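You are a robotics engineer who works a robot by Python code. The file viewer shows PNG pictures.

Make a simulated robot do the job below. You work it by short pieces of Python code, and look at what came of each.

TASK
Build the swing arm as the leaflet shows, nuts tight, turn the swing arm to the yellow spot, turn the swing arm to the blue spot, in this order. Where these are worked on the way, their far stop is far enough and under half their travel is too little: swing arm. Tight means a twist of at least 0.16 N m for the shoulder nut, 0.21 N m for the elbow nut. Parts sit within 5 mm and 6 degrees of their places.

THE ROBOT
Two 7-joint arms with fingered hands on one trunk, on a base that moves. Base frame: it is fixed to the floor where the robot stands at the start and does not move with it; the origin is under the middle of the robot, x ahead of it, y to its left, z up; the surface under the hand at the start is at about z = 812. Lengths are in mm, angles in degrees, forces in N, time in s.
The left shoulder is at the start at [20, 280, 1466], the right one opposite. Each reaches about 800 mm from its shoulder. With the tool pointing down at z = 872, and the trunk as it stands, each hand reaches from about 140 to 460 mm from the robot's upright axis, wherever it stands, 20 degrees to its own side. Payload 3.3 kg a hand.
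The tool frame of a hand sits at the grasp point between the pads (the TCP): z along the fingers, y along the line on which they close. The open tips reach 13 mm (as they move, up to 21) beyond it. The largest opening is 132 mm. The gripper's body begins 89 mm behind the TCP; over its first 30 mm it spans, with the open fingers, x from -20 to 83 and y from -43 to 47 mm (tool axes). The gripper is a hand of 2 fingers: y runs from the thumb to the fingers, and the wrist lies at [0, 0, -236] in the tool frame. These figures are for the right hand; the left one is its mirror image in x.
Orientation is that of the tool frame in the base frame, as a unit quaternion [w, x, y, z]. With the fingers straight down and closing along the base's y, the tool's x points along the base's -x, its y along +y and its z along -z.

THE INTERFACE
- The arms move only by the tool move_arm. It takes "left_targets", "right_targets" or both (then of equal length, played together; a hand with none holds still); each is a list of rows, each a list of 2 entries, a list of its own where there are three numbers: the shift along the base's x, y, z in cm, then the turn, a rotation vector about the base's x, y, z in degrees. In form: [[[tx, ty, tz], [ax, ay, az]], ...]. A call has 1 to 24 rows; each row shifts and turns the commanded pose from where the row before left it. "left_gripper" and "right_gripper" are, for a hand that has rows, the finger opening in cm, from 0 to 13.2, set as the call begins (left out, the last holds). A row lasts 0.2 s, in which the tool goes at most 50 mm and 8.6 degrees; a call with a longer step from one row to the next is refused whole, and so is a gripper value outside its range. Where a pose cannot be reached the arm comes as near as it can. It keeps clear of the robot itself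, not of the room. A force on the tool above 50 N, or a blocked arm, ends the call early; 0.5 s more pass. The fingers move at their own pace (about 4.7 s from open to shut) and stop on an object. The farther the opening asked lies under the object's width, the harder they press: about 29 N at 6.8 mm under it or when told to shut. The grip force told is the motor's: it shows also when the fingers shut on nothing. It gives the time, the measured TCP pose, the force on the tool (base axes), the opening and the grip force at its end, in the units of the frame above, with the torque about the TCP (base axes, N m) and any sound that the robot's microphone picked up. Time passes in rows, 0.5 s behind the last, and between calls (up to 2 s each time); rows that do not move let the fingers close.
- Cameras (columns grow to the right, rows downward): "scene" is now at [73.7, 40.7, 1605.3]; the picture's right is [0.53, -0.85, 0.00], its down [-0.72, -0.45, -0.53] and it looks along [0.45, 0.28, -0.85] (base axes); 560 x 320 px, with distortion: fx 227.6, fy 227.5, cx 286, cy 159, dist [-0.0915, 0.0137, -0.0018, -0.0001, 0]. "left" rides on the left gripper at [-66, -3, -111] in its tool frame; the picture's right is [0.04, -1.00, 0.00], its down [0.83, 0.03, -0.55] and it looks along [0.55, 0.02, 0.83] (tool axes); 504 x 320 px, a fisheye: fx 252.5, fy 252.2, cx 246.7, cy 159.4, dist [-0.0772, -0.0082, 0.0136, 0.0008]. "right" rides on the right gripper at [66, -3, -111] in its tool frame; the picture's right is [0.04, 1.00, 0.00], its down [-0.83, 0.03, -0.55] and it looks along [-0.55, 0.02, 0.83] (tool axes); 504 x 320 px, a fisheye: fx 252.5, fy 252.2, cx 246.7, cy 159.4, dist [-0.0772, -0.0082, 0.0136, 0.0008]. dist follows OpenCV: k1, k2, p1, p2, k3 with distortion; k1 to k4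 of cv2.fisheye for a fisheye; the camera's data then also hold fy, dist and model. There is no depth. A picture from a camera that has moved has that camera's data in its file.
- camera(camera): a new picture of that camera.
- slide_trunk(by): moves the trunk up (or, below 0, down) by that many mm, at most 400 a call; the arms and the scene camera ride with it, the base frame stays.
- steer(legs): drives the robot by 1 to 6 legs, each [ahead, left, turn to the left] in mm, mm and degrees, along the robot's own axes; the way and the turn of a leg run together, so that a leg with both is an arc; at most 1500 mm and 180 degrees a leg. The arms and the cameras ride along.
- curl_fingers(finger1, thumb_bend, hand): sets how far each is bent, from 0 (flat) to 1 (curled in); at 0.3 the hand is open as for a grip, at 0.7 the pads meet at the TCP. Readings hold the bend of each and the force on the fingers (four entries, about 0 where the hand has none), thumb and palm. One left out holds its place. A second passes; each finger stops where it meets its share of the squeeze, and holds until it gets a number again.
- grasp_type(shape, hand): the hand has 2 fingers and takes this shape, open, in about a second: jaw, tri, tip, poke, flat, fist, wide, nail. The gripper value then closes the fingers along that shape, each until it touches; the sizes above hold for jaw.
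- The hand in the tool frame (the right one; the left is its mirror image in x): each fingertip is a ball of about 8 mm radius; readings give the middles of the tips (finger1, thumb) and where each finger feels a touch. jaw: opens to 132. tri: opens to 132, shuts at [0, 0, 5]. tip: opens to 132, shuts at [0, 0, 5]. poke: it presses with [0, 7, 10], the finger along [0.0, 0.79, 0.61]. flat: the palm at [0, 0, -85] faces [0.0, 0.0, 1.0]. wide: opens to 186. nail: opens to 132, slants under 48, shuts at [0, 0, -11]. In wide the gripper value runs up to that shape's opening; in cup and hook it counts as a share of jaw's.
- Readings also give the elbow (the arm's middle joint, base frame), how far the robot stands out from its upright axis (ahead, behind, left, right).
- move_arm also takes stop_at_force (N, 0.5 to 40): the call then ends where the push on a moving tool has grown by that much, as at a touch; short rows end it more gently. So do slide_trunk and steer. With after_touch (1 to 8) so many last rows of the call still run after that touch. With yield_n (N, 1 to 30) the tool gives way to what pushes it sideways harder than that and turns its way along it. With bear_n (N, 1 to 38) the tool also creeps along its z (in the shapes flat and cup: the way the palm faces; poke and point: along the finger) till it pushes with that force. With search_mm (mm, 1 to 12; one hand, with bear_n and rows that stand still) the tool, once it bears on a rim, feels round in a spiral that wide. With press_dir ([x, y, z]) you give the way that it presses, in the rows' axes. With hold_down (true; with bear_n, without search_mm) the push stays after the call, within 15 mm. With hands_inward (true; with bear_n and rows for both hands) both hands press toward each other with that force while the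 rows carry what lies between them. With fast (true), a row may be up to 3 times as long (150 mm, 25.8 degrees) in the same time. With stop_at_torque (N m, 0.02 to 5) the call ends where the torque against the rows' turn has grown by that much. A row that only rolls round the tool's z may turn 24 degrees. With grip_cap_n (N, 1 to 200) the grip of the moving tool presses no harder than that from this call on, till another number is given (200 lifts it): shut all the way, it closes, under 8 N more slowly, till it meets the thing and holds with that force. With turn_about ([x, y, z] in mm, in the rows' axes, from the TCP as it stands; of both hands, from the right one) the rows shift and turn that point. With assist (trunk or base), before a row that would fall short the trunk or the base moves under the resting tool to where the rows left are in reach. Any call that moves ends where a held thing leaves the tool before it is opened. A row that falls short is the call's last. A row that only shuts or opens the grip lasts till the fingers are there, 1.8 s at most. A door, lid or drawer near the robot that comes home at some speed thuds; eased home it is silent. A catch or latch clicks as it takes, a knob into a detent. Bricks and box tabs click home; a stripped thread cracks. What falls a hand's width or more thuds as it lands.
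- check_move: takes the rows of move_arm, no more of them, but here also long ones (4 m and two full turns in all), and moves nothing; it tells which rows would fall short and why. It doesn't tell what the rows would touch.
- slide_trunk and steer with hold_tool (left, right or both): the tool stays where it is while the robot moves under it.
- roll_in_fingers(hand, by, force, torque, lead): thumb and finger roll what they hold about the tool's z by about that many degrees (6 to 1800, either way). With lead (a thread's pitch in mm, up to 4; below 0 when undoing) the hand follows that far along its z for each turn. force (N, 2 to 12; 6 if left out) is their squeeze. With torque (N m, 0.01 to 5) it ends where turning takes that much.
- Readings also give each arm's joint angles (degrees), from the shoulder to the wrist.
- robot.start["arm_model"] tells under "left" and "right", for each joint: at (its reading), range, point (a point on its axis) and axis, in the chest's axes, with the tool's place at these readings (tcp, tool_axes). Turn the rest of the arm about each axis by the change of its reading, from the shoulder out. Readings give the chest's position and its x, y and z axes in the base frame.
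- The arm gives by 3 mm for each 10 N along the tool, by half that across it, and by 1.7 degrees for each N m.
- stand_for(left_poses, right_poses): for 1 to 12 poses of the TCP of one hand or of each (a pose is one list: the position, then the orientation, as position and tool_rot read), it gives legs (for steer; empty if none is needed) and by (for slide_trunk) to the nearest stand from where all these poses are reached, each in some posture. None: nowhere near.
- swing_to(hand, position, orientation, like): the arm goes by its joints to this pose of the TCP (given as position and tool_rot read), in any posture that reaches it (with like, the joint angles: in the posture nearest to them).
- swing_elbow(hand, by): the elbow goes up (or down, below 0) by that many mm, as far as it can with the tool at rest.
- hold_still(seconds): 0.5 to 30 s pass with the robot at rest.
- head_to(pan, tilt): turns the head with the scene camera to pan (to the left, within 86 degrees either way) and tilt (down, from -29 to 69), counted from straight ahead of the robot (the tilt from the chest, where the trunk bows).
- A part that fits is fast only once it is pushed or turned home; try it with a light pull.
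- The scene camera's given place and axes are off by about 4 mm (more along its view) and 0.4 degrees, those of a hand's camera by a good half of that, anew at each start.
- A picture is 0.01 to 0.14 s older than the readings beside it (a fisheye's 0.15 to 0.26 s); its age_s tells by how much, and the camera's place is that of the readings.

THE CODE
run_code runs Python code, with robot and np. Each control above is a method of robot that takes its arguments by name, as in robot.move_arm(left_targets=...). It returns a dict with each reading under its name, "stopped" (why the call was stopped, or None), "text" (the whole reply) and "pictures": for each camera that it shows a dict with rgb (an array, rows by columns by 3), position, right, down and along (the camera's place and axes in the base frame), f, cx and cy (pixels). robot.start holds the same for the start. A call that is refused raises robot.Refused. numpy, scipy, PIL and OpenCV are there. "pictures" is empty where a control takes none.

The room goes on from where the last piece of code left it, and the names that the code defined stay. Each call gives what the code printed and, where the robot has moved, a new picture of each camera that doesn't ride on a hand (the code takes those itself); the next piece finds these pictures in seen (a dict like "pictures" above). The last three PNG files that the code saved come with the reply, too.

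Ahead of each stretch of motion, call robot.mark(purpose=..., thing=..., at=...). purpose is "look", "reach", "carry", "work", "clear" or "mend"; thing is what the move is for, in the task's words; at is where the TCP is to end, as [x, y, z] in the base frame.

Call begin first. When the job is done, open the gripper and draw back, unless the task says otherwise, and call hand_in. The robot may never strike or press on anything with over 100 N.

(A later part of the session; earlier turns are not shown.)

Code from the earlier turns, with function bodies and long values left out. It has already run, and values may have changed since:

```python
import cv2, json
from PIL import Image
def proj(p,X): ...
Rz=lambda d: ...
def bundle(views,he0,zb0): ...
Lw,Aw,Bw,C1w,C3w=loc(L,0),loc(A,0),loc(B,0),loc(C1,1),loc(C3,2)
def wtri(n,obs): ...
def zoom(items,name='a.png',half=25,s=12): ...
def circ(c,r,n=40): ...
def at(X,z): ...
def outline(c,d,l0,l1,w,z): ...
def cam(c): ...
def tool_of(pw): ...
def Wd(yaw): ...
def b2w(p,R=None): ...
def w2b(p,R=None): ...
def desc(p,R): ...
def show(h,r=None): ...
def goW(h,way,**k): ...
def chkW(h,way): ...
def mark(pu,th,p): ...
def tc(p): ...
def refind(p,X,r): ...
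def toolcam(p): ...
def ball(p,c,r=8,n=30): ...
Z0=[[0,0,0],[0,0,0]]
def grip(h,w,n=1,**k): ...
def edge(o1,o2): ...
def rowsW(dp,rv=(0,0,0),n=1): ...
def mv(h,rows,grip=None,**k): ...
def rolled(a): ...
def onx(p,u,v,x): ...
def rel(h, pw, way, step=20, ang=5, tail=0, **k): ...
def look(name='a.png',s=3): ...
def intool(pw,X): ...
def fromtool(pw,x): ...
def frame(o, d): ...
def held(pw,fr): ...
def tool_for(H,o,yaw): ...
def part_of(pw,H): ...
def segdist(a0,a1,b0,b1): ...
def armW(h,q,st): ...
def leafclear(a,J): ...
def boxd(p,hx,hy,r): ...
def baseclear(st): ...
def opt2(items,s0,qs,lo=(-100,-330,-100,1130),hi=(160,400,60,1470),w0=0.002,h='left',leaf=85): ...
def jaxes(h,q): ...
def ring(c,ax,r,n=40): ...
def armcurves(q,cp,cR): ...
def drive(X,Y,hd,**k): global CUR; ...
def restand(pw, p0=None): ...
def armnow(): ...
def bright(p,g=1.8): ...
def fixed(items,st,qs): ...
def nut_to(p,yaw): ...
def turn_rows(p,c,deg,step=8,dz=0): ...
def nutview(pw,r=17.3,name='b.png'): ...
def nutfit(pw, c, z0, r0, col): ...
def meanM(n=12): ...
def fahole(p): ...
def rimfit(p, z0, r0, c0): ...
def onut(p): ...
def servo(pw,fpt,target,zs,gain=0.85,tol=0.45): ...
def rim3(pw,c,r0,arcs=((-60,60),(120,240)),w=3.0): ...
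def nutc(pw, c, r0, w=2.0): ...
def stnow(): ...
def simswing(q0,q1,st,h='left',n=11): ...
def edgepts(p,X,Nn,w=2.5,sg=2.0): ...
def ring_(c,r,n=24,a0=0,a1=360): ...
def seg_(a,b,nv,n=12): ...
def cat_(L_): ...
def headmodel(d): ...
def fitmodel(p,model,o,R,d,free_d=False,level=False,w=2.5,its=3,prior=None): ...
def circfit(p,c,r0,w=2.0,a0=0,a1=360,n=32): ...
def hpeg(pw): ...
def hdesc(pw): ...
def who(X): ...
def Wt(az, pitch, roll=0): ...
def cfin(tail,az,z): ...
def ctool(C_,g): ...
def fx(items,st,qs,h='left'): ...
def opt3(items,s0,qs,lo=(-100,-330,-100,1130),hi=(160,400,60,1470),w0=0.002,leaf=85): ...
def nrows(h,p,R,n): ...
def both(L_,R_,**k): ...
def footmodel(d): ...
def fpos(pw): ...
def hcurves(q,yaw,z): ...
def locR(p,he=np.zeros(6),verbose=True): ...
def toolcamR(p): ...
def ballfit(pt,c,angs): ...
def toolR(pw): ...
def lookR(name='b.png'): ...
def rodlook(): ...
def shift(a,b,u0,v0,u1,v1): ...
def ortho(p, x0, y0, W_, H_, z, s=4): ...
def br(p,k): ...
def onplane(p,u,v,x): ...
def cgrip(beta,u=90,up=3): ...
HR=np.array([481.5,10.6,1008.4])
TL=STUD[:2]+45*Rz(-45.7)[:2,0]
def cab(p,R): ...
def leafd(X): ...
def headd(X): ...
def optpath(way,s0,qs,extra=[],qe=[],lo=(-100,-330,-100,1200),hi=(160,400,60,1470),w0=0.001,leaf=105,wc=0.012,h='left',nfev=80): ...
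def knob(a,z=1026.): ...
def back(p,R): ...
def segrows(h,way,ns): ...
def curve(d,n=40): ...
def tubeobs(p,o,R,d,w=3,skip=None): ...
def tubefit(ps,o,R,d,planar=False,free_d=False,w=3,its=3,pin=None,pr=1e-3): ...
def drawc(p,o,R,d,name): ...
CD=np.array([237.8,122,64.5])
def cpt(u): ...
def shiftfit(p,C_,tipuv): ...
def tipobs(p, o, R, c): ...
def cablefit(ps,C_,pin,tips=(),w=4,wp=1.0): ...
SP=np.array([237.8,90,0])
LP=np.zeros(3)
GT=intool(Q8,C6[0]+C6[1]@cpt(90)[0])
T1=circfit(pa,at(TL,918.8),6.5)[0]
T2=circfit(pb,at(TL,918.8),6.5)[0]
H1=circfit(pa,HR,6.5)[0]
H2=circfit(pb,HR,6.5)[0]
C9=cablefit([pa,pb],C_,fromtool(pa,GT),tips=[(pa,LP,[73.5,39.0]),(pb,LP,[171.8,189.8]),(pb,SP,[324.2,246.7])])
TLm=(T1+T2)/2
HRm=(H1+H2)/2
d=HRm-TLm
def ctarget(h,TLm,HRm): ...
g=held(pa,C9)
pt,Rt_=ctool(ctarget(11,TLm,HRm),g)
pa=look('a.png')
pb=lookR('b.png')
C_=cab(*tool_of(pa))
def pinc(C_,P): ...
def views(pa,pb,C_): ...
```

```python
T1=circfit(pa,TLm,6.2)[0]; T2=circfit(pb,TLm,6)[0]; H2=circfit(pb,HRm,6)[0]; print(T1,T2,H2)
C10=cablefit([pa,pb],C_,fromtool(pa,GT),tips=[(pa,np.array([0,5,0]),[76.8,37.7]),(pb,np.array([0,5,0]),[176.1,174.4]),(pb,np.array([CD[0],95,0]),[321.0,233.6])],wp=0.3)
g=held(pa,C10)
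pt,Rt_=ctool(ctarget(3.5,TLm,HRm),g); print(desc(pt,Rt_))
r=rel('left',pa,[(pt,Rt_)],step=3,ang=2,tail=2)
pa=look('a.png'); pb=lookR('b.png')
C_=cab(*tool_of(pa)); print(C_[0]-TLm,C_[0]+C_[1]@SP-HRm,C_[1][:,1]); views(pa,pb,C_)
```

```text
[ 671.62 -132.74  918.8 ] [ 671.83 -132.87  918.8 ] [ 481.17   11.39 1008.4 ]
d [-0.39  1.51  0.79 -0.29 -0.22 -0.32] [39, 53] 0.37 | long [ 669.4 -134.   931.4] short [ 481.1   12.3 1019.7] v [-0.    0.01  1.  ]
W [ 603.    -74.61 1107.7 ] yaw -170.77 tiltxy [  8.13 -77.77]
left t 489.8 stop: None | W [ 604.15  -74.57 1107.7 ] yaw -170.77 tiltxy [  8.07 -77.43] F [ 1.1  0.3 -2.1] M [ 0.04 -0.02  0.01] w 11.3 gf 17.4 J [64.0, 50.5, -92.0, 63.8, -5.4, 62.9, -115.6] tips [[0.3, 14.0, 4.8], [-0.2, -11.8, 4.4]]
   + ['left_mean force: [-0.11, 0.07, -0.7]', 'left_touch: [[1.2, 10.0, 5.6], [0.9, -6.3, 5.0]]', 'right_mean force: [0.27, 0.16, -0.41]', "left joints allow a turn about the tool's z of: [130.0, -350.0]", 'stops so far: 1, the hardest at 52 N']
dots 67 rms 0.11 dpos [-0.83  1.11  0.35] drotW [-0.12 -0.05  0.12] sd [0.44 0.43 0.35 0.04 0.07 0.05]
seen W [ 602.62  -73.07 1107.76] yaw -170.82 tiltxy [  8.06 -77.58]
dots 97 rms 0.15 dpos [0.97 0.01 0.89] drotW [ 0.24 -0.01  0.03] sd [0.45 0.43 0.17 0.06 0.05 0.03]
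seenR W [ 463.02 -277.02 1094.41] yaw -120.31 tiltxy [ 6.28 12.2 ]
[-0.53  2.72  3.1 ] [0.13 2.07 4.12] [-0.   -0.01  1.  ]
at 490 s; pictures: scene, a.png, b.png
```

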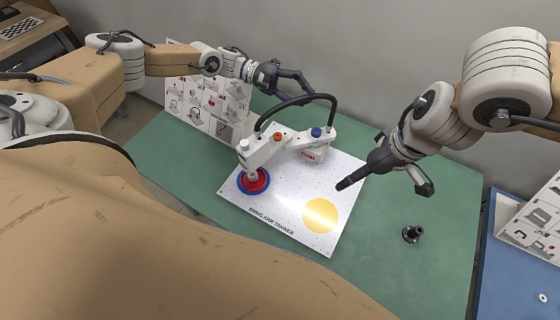

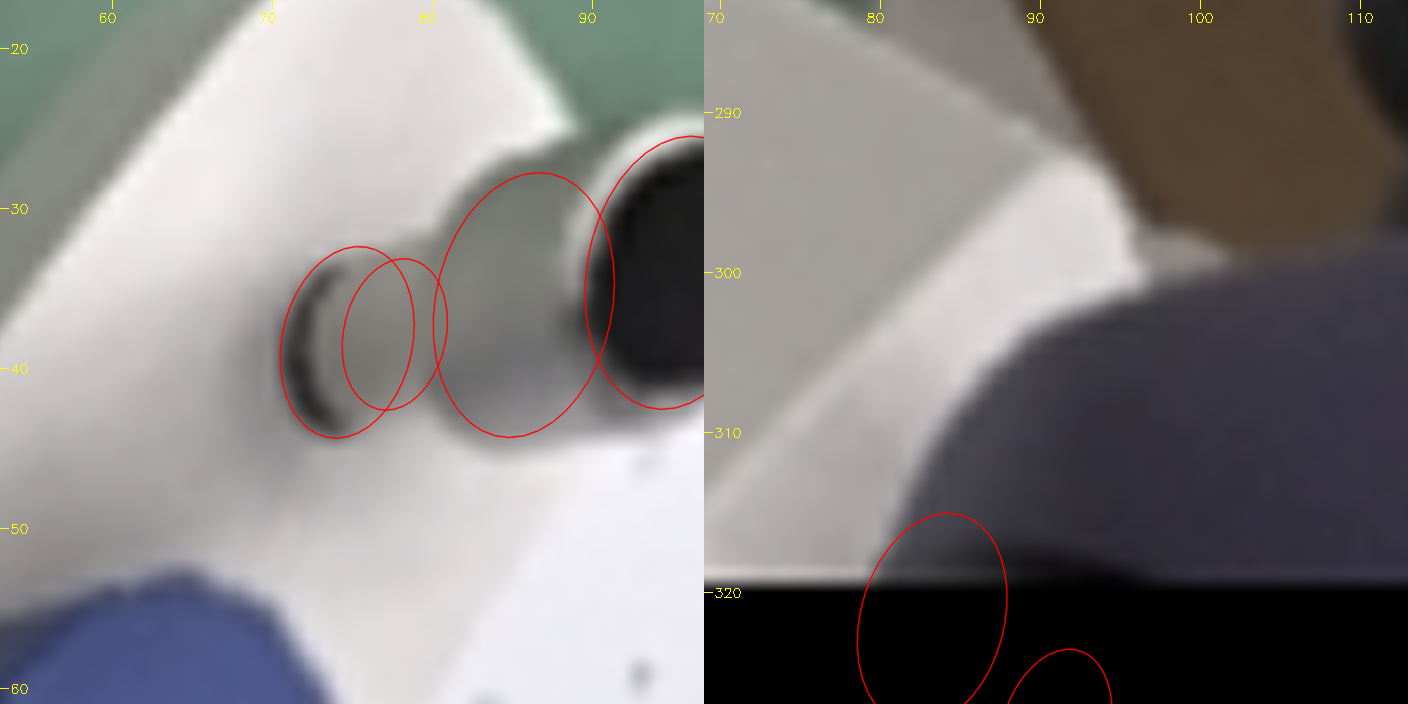

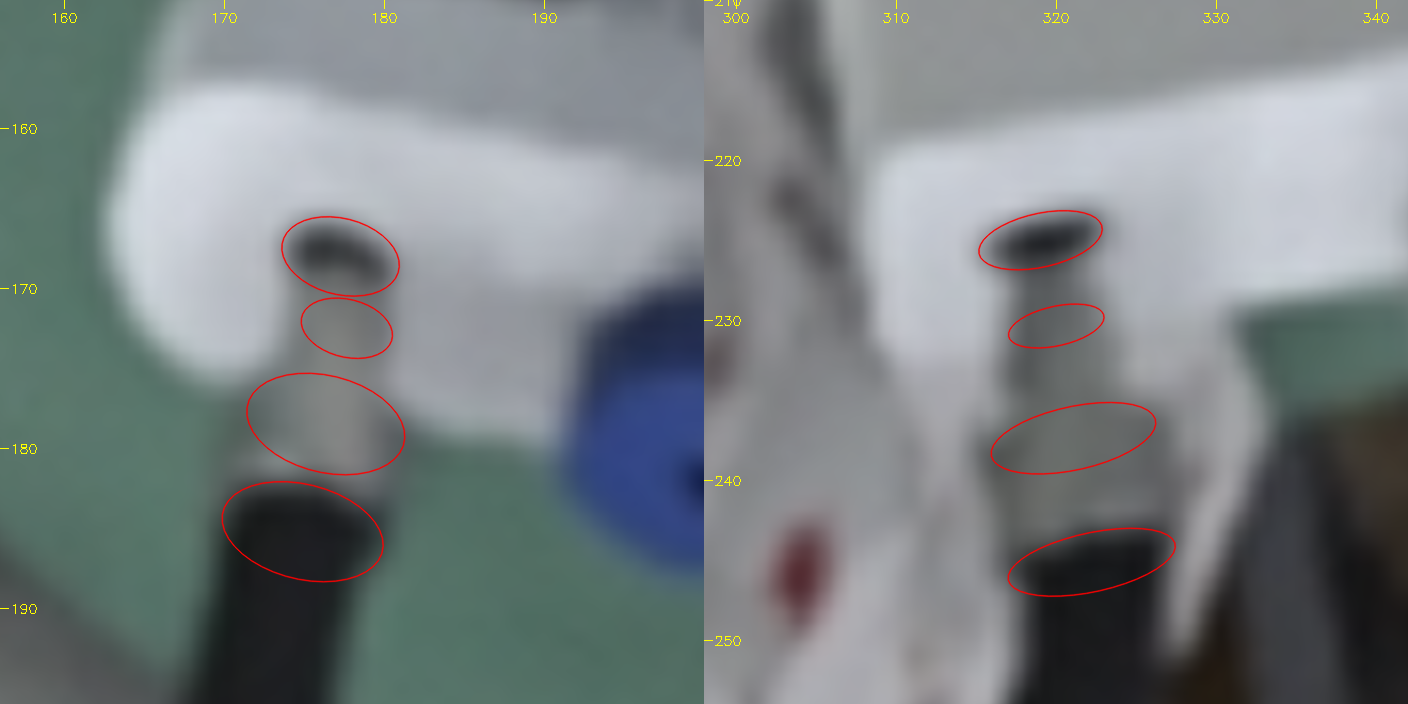

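```python
mark('work','cable',pt-[0,0,21])
r=mv('left',rowsW([0,-1.5,-3],n=2)+rowsW([0,0,-18],n=9)+[Z0],stop_at_force=5)
print(r.get('sound'), [l for l in r['text'].split('\n') if 'sound' in l.lower() or 'heard' in l.lower()])
pa=look('a.png'); pb=lookR('b.png')
C_=cab(*tool_of(pa)); print(C_[0]-TLm,C_[0]+C_[1]@SP-HRm,C_[1][:,1]); views(pa,pb,C_)
```

```text
left t 492.4 stop: None | W [ 603.98  -76.01 1088.2 ] yaw -170.75 tiltxy [  8.09 -77.47] F [-0.46  0.19  1.4 ] M [-0.03 -0.02  0.01] w 11.1 gf 18.1 J [61.6, 47.7, -92.1, 59.1, -3.9, 64.7, -116.7] tips [[0.4, 11.8, 5.4], [-0.2, -11.8, 4.4]]
   + ['left_touch: [[0.7, 8.4, 5.8], [1.0, -6.5, 5.9]]', "left joints allow a turn about the tool's z of: [120.0, -350.0]", 'stops so far: 1, the hardest at 52 N']
None []
dots 63 rms 0.11 dpos [ 0.2   1.41 -1.76] drotW [-0.14 -0.06 -0.01] sd [0.44 0.41 0.34 0.04 0.07 0.04]
seen W [ 603.35  -74.95 1087.1 ] yaw -170.90 tiltxy [  8.   -77.72]
dots 98 rms 0.15 dpos [1.14 0.42 1.07] drotW [0.19 0.01 0.03] sd [0.44 0.41 0.16 0.05 0.05 0.03]
seenR W [ 463.03 -276.83 1094.53] yaw -120.31 tiltxy [ 6.28 12.16]
[  0.2    0.35 -17.41] [  0.99   0.12 -16.77] [-0. -0.  1.]
at 492 s; pictures: scene, a.png, b.png
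```

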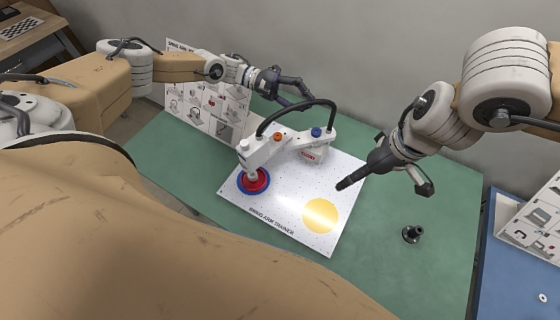

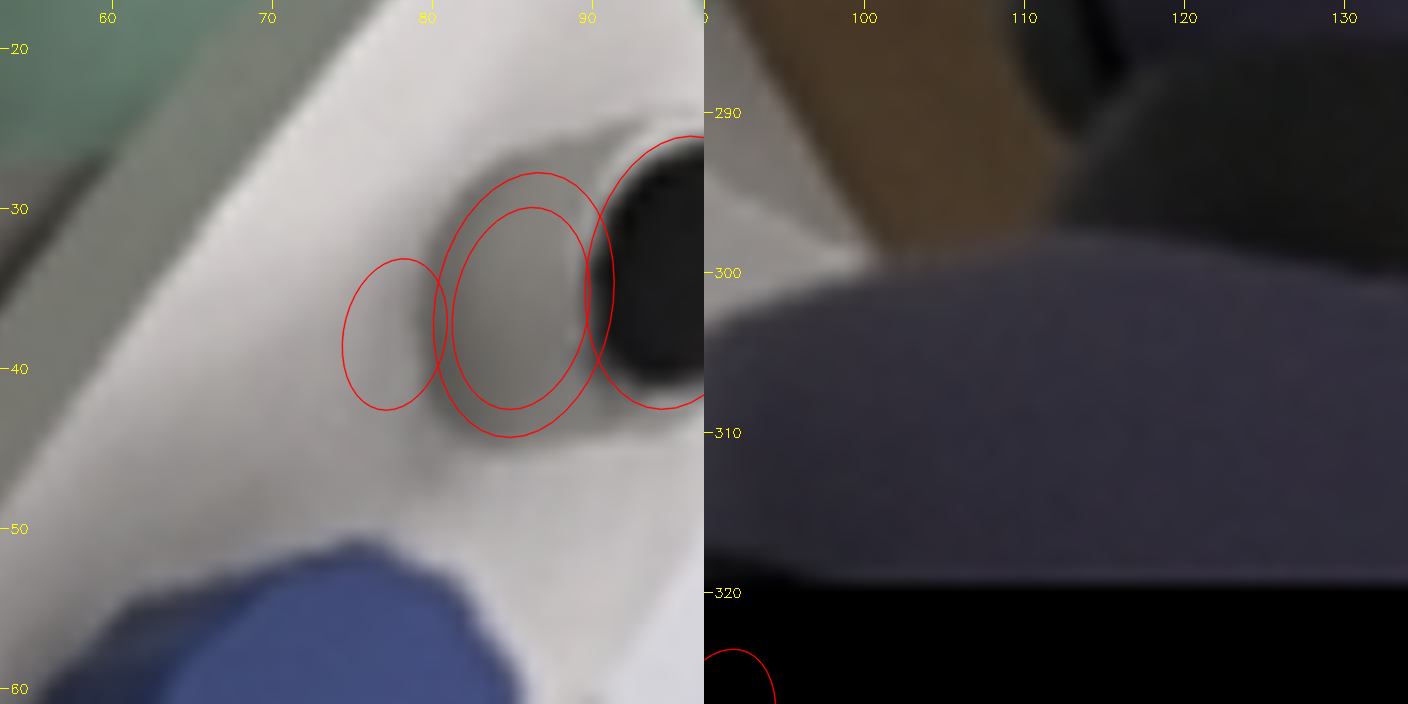

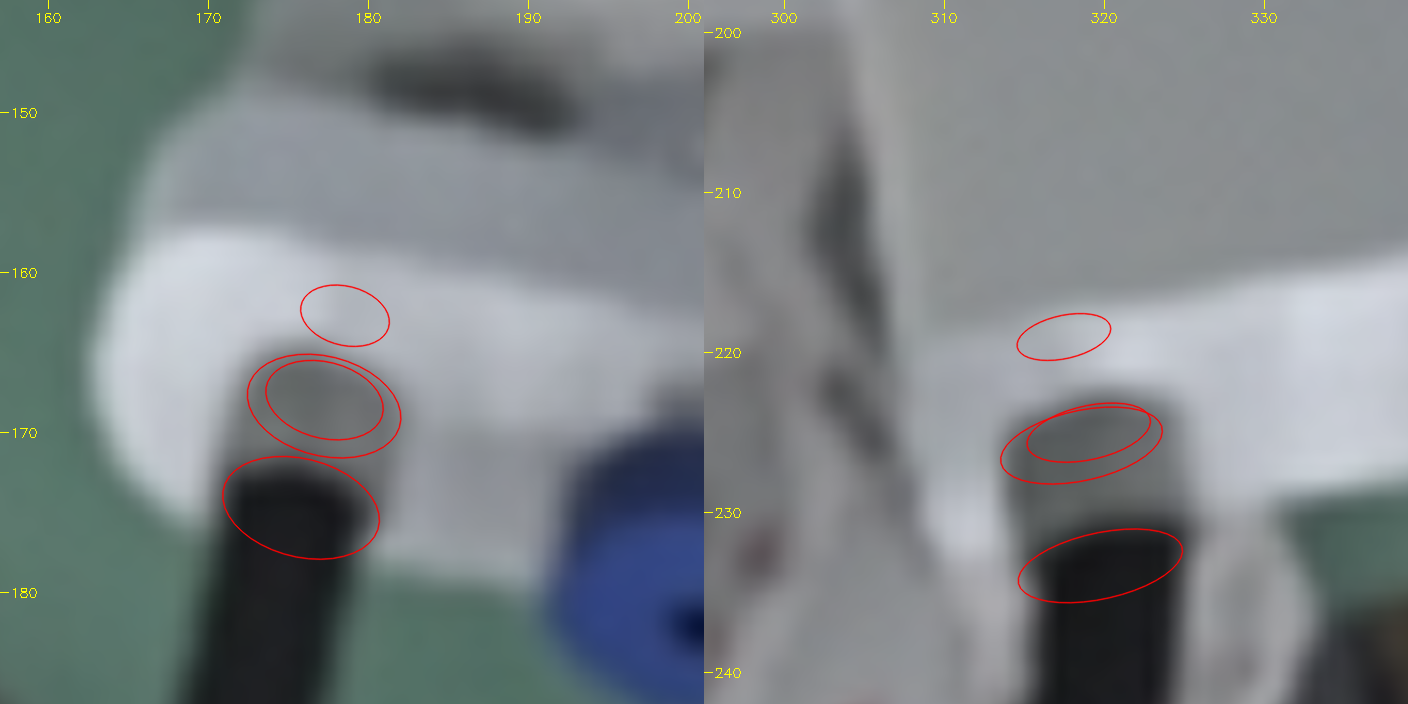

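```python
r=mv('left',rowsW([0,0,-7],n=10)+[Z0]*2,stop_at_force=12)
print(r['text'])
pa=look('a.png'); pb=lookR('b.png')
C_=cab(*tool_of(pa)); print(C_[0]-TLm,C_[0]+C_[1]@SP-HRm,C_[1][:,1]); views(pa,pb,ctarget(-18,TLm,HRm))
```

```text
left t 495.0 stop: None | W [ 603.07  -77.15 1083.1 ] yaw -171.00 tiltxy [  7.96 -77.91] F [-0.55  1.53 11.8 ] M [-0.16 -0.02 -0.01] w 11.4 gf 17.8 J [60.9, 46.7, -91.8, 57.2, -3.4, 65.9, -117.0] tips [[-0.4, 10.0, 4.2], [-0.6, -15.8, 5.4]]
   + ['left_mean force: [-0.9, 0.52, 11.81]', 'left_touch: [[1.0, 5.1, 5.3], [1.0, -10.0, 5.7]]', 'right_mean force: [0.02, 0.34, 0.09]', "left joints allow a turn about the tool's z of: [120.0, -340.0]", 'stops so far: 1, the hardest at 52 N']
time: 495.0
left_position: [588.7, 161.8, 1083.1]
left_tool_rot: [0.14, -0.24, 0.722, -0.634]
left_contact_force: [-1.1, 1.2, 11.8]
left_mean force: [-0.9, 0.52, 11.81]
left_wrist_torque: [-0.14, -0.08, -0.01]
left_width: 11.4
left_finger_force: 17.8
left_shape: tip
left_bend: [0.7, 0.66]
left_finger forces: [10.7, 0.0, 0.1, 0.0, 22.4, 0.0]
left_fingertips: [[-0.4, 10.0, 4.2], [-0.6, -15.8, 5.4]]
left_touch: [[1.0, 5.1, 5.3], [1.0, -10.0, 5.7]]
left_joint angles: [60.9, 46.7, -91.8, 57.2, -3.4, 65.9, -117.0]
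left_elbow: [244.7, 300.0, 1265.0]
right_position: [536.4, -78.6, 1094.5]
right_tool_rot: [0.086, -0.656, 0.746, 0.081]
right_contact_force: [0.1, 0.5, 0.8]
right_mean force: [0.02, 0.34, 0.09]
right_wrist_torque: [-0.01, 0.0, 0.02]
right_width: 108.3
right_finger_force: 0.0
right_shape: jaw
right_bend: [0.37, 0.37]
right_finger forces: [0.0, 0.0, 0.0, 0.0, 0.0, 0.1]
right_fingertips: [[0.2, 62.8, 4.8], [0.1, -64.5, 5.3]]
right_joint angles: [102.3, -1.0, -100.9, 96.7, -66.1, 3.0, 36.9]
right_elbow: [585.0, -342.6, 1430.9]
left joints allow a turn about the tool's z of: [120.0, -340.0]
trunk travel left (down, up): [-655.0, 106.0]
robot x, y, heading: [214.0, -214.5, 20.4]
stands out: [554.0, 301.0, 535.0, 332.0]
chest position: [214.0, -213.6, 1372.1]
chest axes: [[0.937, 0.3493, -0.0047], [-0.3493, 0.937, -0.0017], [0.0038, 0.0032, 1.0]]
head pan, tilt: [32.1, 58.0]
stops so far: 1, the hardest at 52 N
dots 58 rms 0.11 dpos [-0.28  2.19 -0.23] drotW [-0.11  0.01  0.13] sd [0.48 0.42 0.37 0.04 0.08 0.05]
seen W [ 603.02  -74.62 1083.68] yaw -170.94 tiltxy [  8.05 -77.99]
dots 101 rms 0.16 dpos [ 0.83 -0.06  0.93] drotW [ 0.24 -0.02  0.04] sd [0.44 0.42 0.17 0.06 0.05 0.03]
seenR W [ 462.65 -277.18 1094.48] yaw -120.31 tiltxy [ 6.3  12.21]
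[  0.91  -0.48 -20.07] [  1.2   -0.15 -21.4 ] [-0.01  0.    1.  ]
at 495 s; pictures: scene, a.png, b.png
```

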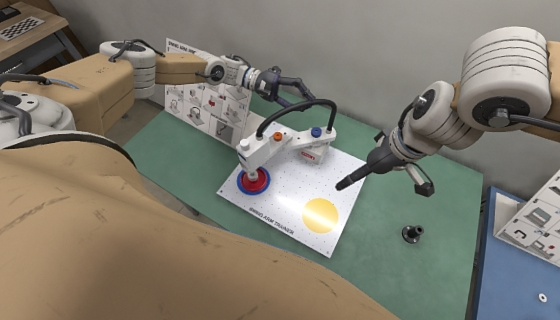

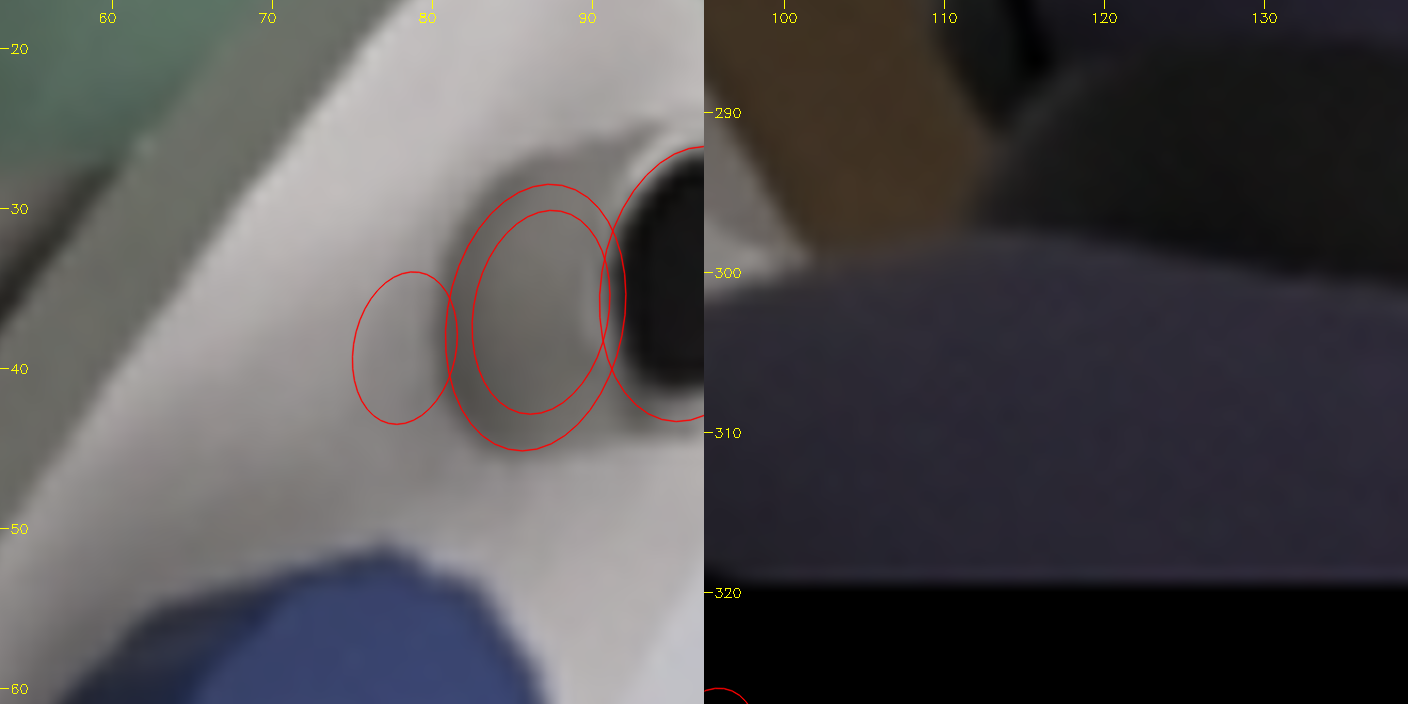

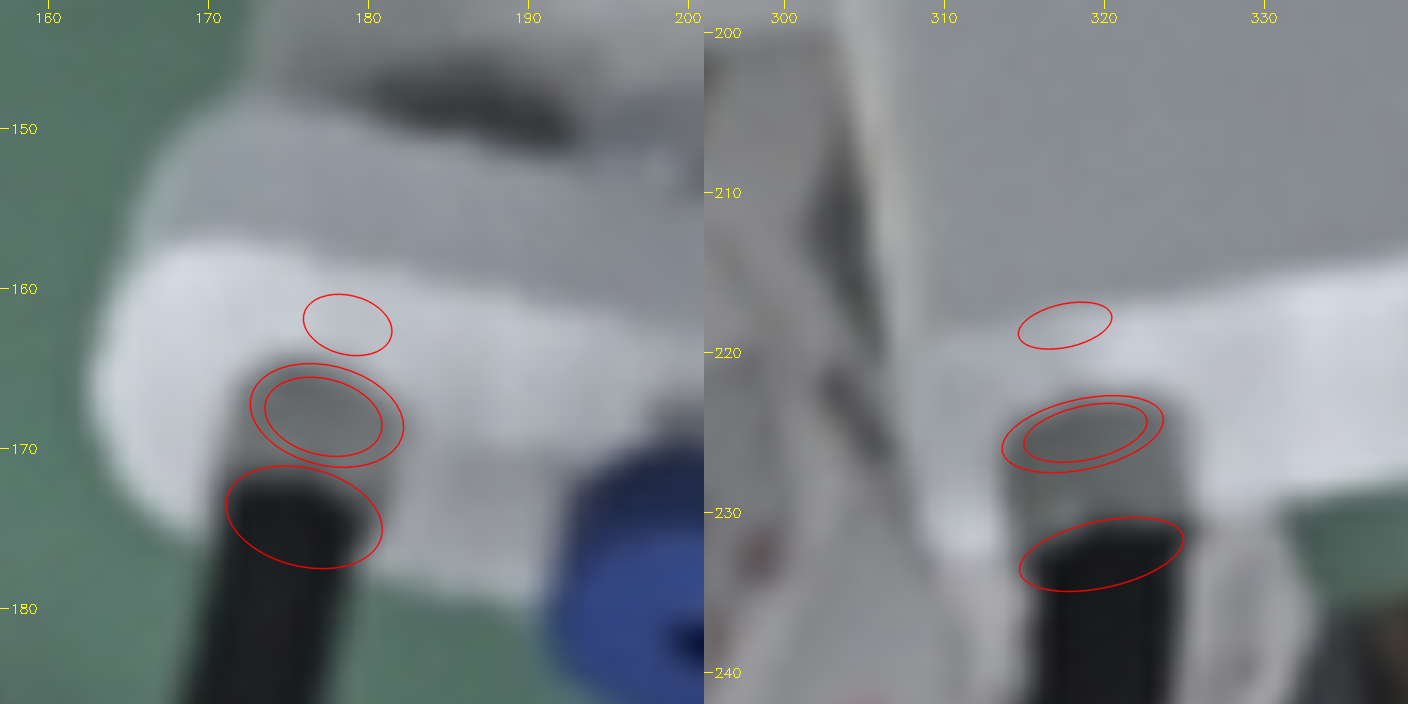

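```python
r=mv('left',rowsW([0,0,11.5],n=6)+[Z0]*3)
pa=look('a.png'); pb=lookR('b.png')
C_=cab(*tool_of(pa)); print(C_[0]-TLm,C_[0]+C_[1]@SP-HRm,C_[1][:,1]); views(pa,pb,ctarget(-18,TLm,HRm))
```

```text
left t 496.9 stop: None | W [ 601.99  -76.37 1091.9 ] yaw -170.68 tiltxy [  8.18 -77.42] F [0.16 0.91 0.  ] M [ 0.01 -0.02  0.  ] w 11.1 gf 17.8 J [62.1, 48.5, -92.2, 60.6, -4.1, 64.0, -116.5] tips [[0.3, 12.5, 3.4], [0.2, -13.7, 4.6]]
   + ['left_mean force: [0.22, 0.27, -0.55]', 'left_touch: [[0.9, 8.1, 4.6], [0.9, -8.2, 5.3]]', 'right_mean force: [0.16, 0.2, 0.41]', "left joints allow a turn about the tool's z of: [120.0, -350.0]", 'stops so far: 1, the hardest at 52 N']
dots 61 rms 0.11 dpos [ 0.56  1.77 -1.58] drotW [-0.14 -0.05  0.16] sd [0.45 0.41 0.35 0.04 0.08 0.05]
seen W [ 602.26  -74.61 1090.43] yaw -170.84 tiltxy [  8.03 -77.59]
dots 97 rms 0.14 dpos [1.05 0.38 1.14] drotW [0.18 0.01 0.03] sd [0.45 0.41 0.16 0.06 0.05 0.03]
seenR W [ 463.19 -276.8  1094.66] yaw -120.32 tiltxy [ 6.27 12.14]
[ -1.05   1.2  -14.28] [ -0.27   0.6  -13.09] [-0.   -0.01  1.  ]
at 497 s; pictures: scene, a.png, b.png
```

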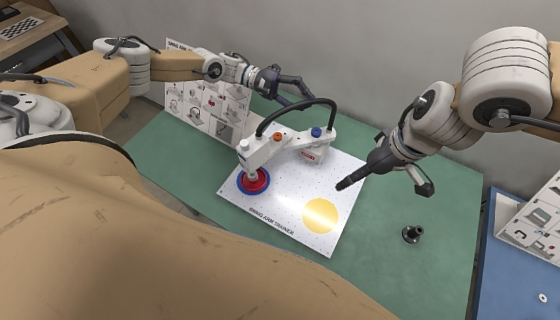

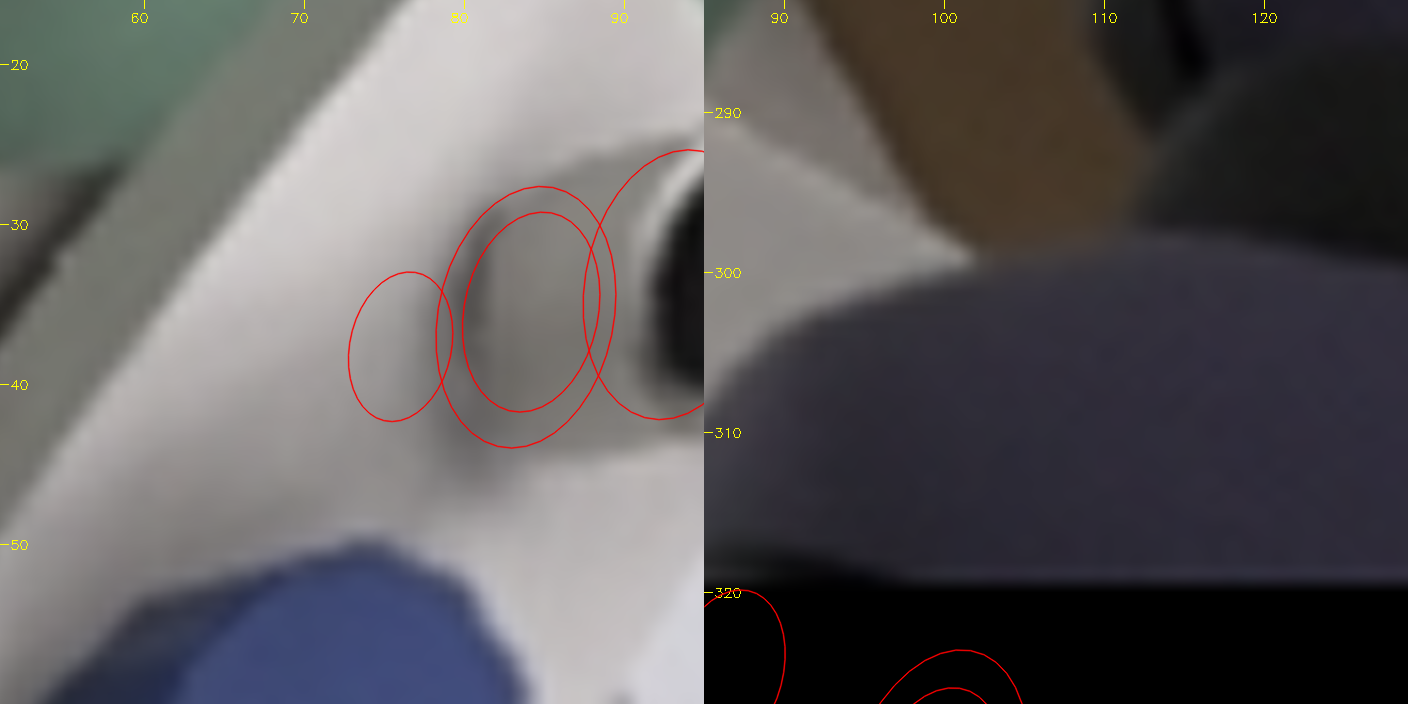

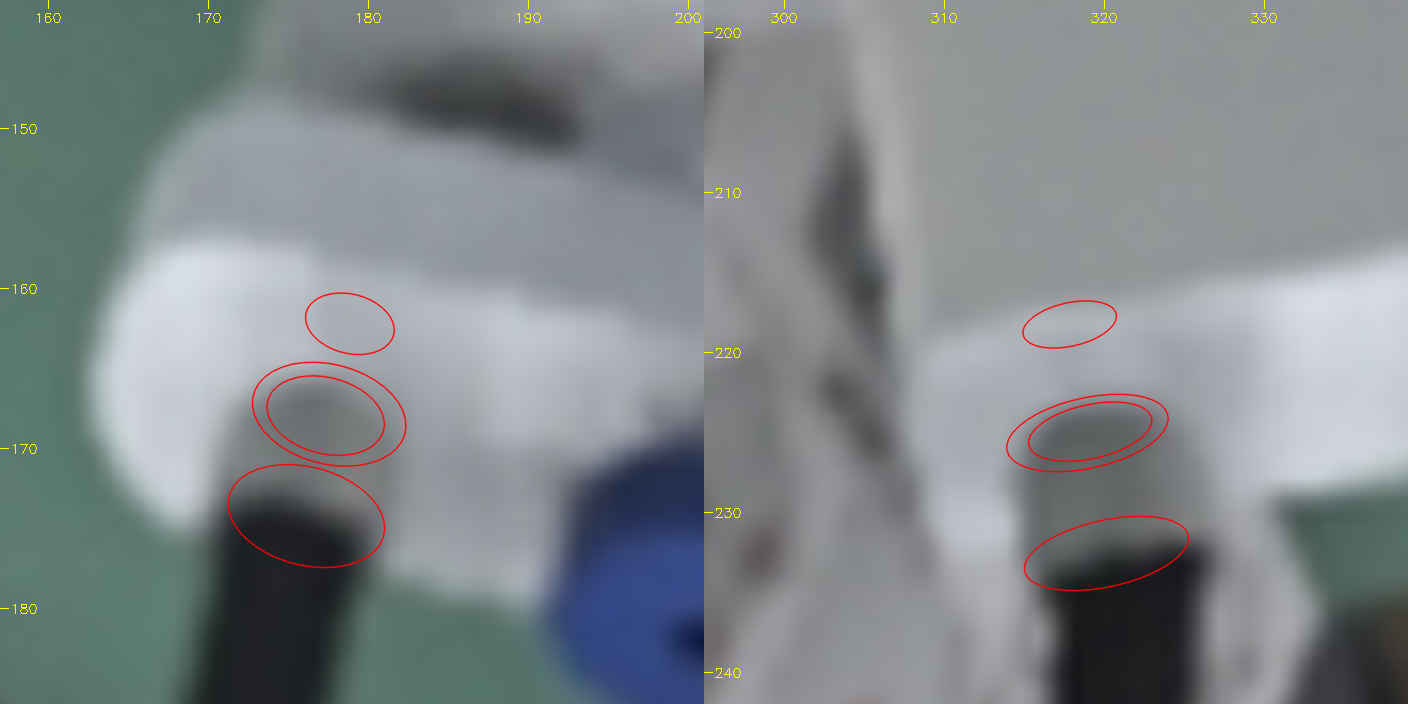

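```python
import os,glob,time
print(r['text'][-400:])
print(sorted([(round(os.path.getmtime(f)-time.time()),f) for f in glob.glob('*.png')]))
pics=[k for k,v in globals().items() if isinstance(v,dict) and 'rgb' in v]
print(pics, os.getcwd())
```

```text
.6, 1430.9]
left joints allow a turn about the tool's z of: [120.0, -350.0]
trunk travel left (down, up): [-655.0, 106.0]
robot x, y, heading: [214.0, -214.5, 20.4]
stands out: [553.0, 301.0, 543.0, 332.0]
chest position: [215.3, -212.4, 1372.5]
chest axes: [[0.937, 0.3493, -0.0058], [-0.3493, 0.937, -0.0019], [0.0048, 0.0038, 1.0]]
head pan, tilt: [32.1, 58.0]
stops so far: 1, the hardest at 52 N
[(-3784, 'scene.png'), (-3783, 'left.png'), (-3781, 'right.png'), (-142, 'c.png'), (-15, 'a.png'), (-15, 'b.png')]
['p', 'S', 'L', 'pl', 'B', 'A', 'C1', 'S1', 'R1', 'R2', 'pw', 'Lw', 'Aw', 'Bw', 'C1w', 'C3w', 'C2w', 'pc', 'C4w', 'C5w', 'pt4', 'C6w', 'C7w', 'R3', 'S3', 'C8w', 'R4', 'S4', 'C9w', 'C10w', 'C11', 'C11w', 'C12', 'C12w', 'S5', 'C13', 'C13w', 'p_', 'C14', 'C14w', 'C15', 'C15w', 'C16', 'C17', 'C18', 'C19', 'C20', 'C21', 'C22', 'S6', 'D1', 'D2', 'D3', 'R5', 'D4', 'D5', 'D6', 'D7', 'D8', 'D9', 'D10', 'D11', 'D12', 'D13', 'D14', 'D15', 'S7', 'R7', 'D16', 'D17', 'D18', 'D19', 'D20', 'D21', 'D22', 'D23', 'D24', 'D25', 'E1', 'E2', 'E3', 'E4', 'E5', 'E6', 'E7', 'E8', 'E9', 'F1', 'F2', 'F3', 'F4', 'F5', 'F6', 'F7', 'F8', 'F9', 'N0', 'N1', 'N2', 'N3', 'N4', 'N5', 'N6', 'N7', 'N8', 'K0', 'K1', 'pb', 'K2', 'K3', 'K4', 'K5', 'K6', 'K7', 'K8', 'K9', 'pa', 'K10', 'K11', 'K12', 'K13', 'K14', 'K15', 'P1', 'RR1', 'P2', 'RR2', 'P3', 'P4', 'P5', 'P6', 'P7', 'P8', 'P9', 'P10', 'P11', 'RR2w', 'RR1w', 'pt2', 'RR3', 'RR4', 'RR5', 'RR6', 'P12', 'RR7', 'P13', 'RR8', 'P14', 'RR9', 'P15', 'RR10', 'P16', 'RR11', 'P17', 'RR12', 'P18', 'RR13', 'P19',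 'P20', 'RR14', 'P21', 'RR15', 'Q0', 'Q1', 'RR16', 'Q2', 'RR17', 'Q3', 'RR18', 'Q4', 'Q5', 'Q6', 'Q7', 'Q8', 'Q9'] /workdir/runs/start0
at 497 s; pictures: none, as the robot has not moved
```

```python
cs=np.array([[670,554,1065],[663,137,1065],[511,142,805],[524,557,805.]])
sc=[]
for k in pics:
    p=globals()[k]
    try:
        c9=cs[0]*0.13+cs[1]*0.05+cs[2]*0.25+cs[3]*0.57
        V=cs-p['position']; 
        if ((V@p['along'])/np.linalg.norm(V,axis=1)).min()<0.3: continue
        q=proj(p,cs); m=q.mean(0)
        if not(0<m[0]<504 and 0<m[1]<320): continue
        sc.append((round(cv2.contourArea(q.astype(np.float32))),k))
    except Exception as e: pass
sc.sort(reverse=True); print(sc[:16])
ims=[cv2.resize(globals()[k]['rgb'],(504,320)) for _,k in sc[:12]]
Image.fromarray(np.vstack([np.hstack(ims[i:i+3]) for i in range(0,12,3)])).save('a.png')
```

```text
[(77012, 'Bw'), (76136, 'Aw'), (56073, 'B'), (52085, 'C1'), (35739, 'A'), (30137, 'P1'), (28995, 'D2'), (25622, 'RR13'), (25586, 'RR14'), (25489, 'RR12'), (24445, 'RR11'), (23819, 'RR10'), (21101, 'RR9'), (19947, 'RR15'), (18638, 'RR8'), (17248, 'RR1')]
at 497 s; pictures: a.png
```

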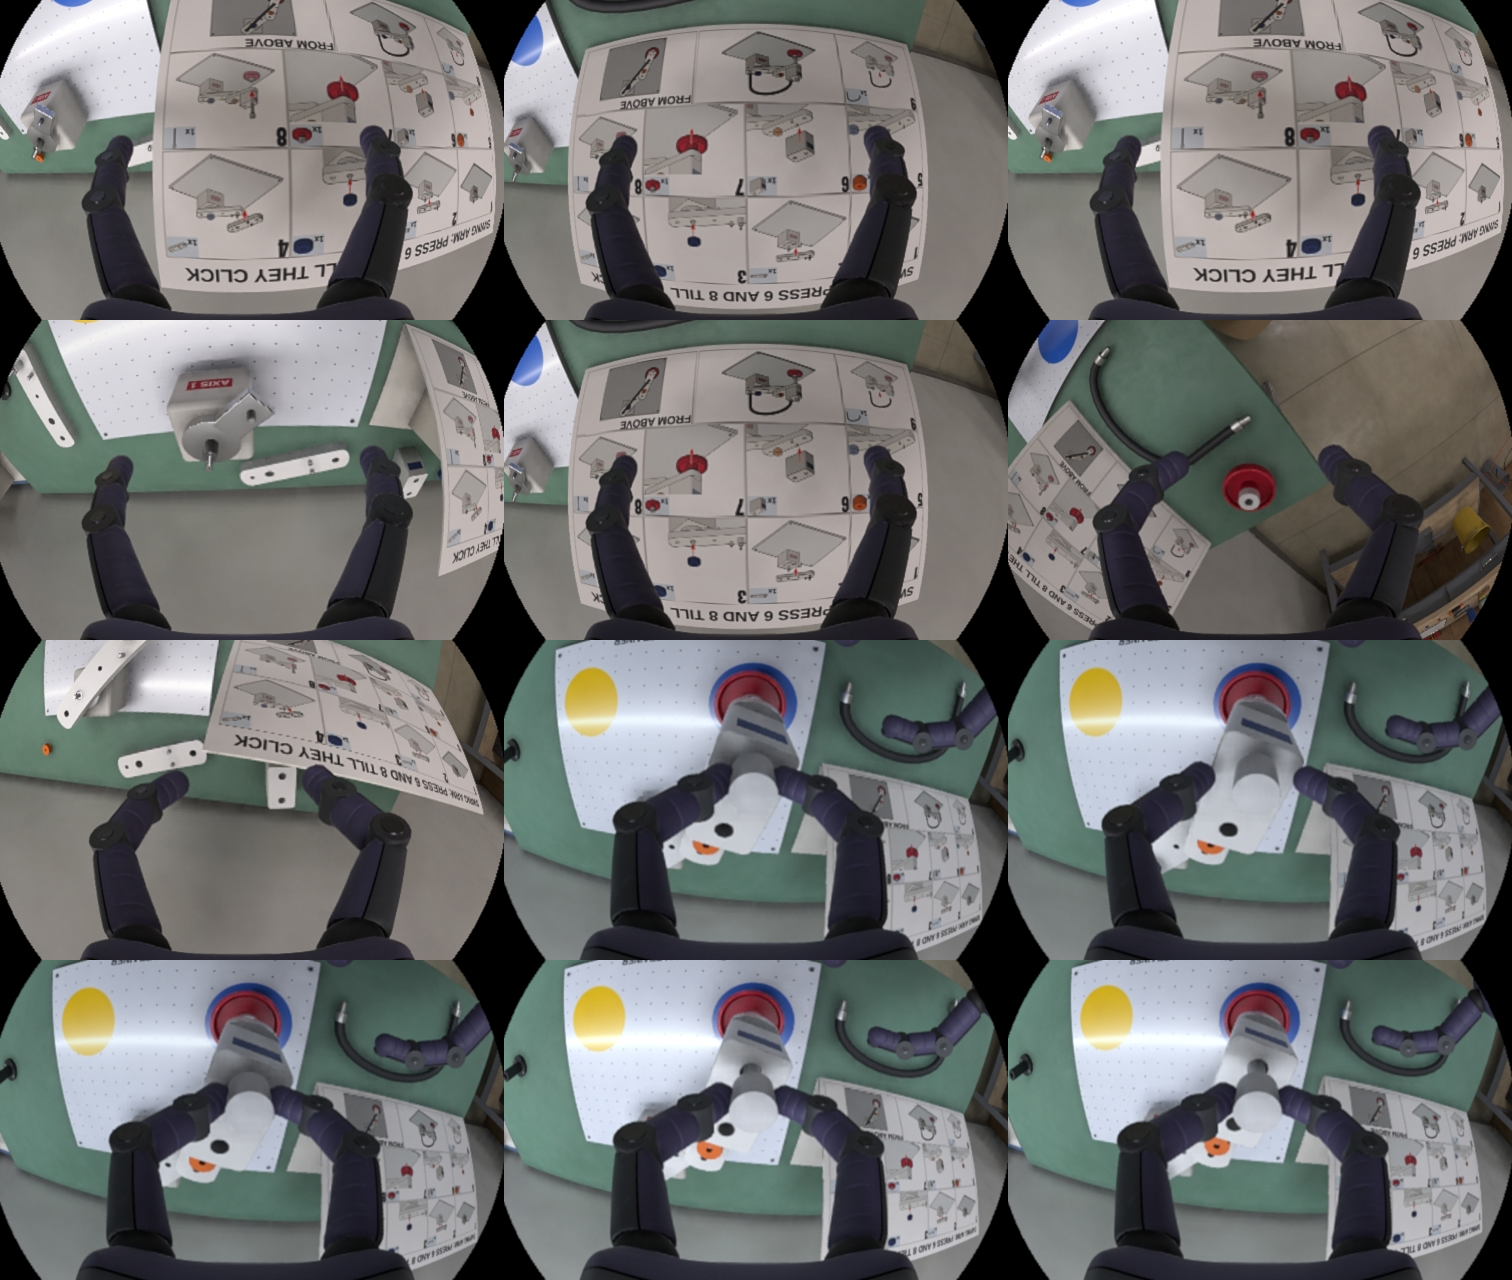

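```python
im=Aw['rgb'][15:125,80:425][::-1,::-1]
Image.fromarray(cv2.resize(im,None,fx=5,fy=5,interpolation=cv2.INTER_CUBIC)).save('a.png')
```

```text
at 497 s; pictures: a.png
```

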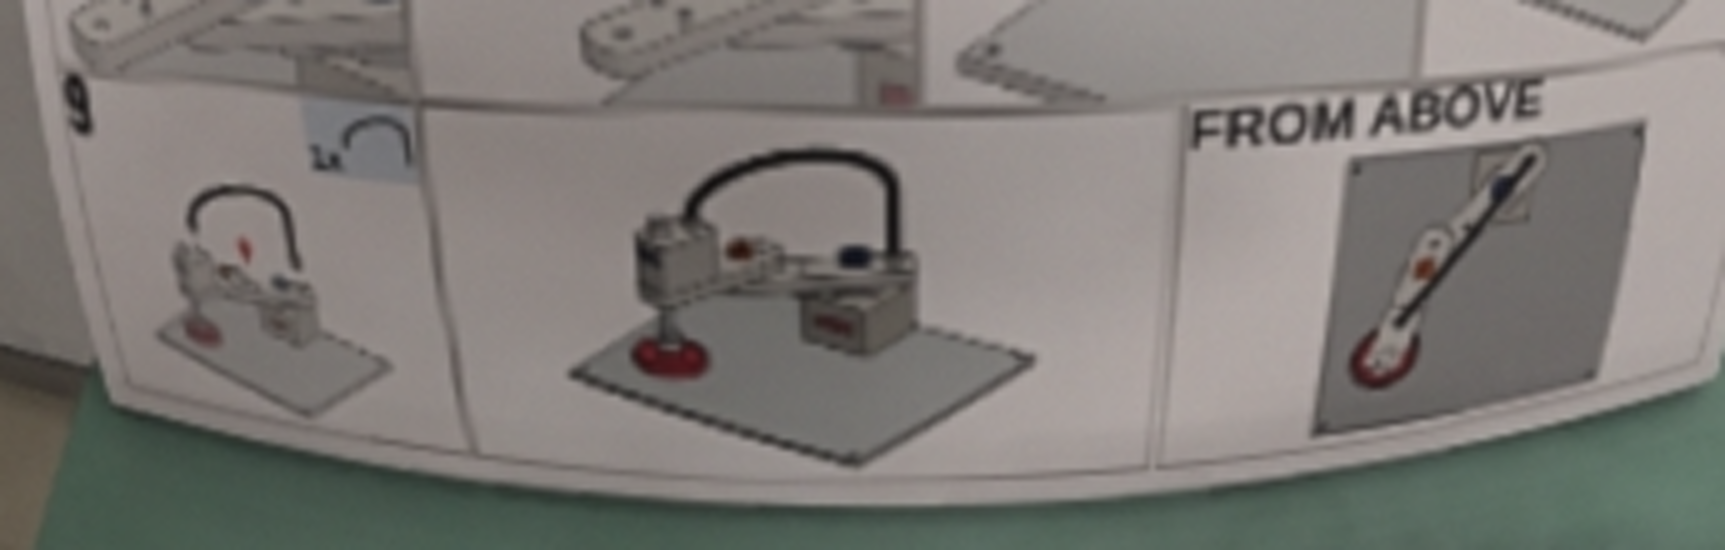

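```python
mark('work','cable',[603,-75,1086])
r=mv('left',rowsW([0.5,0,-6],n=3)+rowsW([0,0,-12.5],n=10)+[Z0]*2,stop_at_force=23)
print(r['left_finger forces'])
pa=look('a.png'); pb=lookR('b.png')
C_=cab(*tool_of(pa)); print(C_[0]-TLm,C_[0]+C_[1]@SP-HRm,C_[1][:,1]); views(pa,pb,ctarget(-18,TLm,HRm))
```

```text
left t 500.1 stop: None | W [ 603.74  -73.74 1080.5 ] yaw -171.04 tiltxy [  8.01 -78.17] F [-3.74  1.68 17.1 ] M [-0.16 -0.1  -0.05] w 12.8 gf 17.9 J [60.2, 45.5, -91.8, 54.6, -2.6, 67.5, -117.2] tips [[0.3, 3.2, 1.2], [0.4, -19.1, 6.4]]
   + ['left_mean force: [-2.91, 1.44, 17.66]', 'left_touch: [[1.2, 0.2, 3.5], [1.1, -15.3, 7.3]]', 'right_mean force: [-0.01, -0.23, 0.24]', "left joints allow a turn about the tool's z of: [110.0, -340.0]", 'stops so far: 1, the hardest at 52 N']
[8.8, 0.1, 0.0, 0.0, 24.7, 0.0]
dots 53 rms 0.09 dpos [-1.2   1.61 -0.64] drotW [-0.06  0.01  0.01] sd [0.45 0.46 0.34 0.05 0.07 0.05]
seen W [ 603.75  -73.51 1079.67] yaw -171.16 tiltxy [  7.92 -78.28]
dots 103 rms 0.16 dpos [1.31 0.07 0.97] drotW [0.24 0.04 0.06] sd [0.44 0.41 0.17 0.06 0.05 0.03]
seenR W [ 462.71 -277.03 1094.57] yaw -120.29 tiltxy [ 6.26 12.2 ]
[  2.72  -0.29 -23.38] [  2.89   1.   -26.56] [-0.01  0.01  1.  ]
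at 500 s; pictures: scene, a.png, b.png
```

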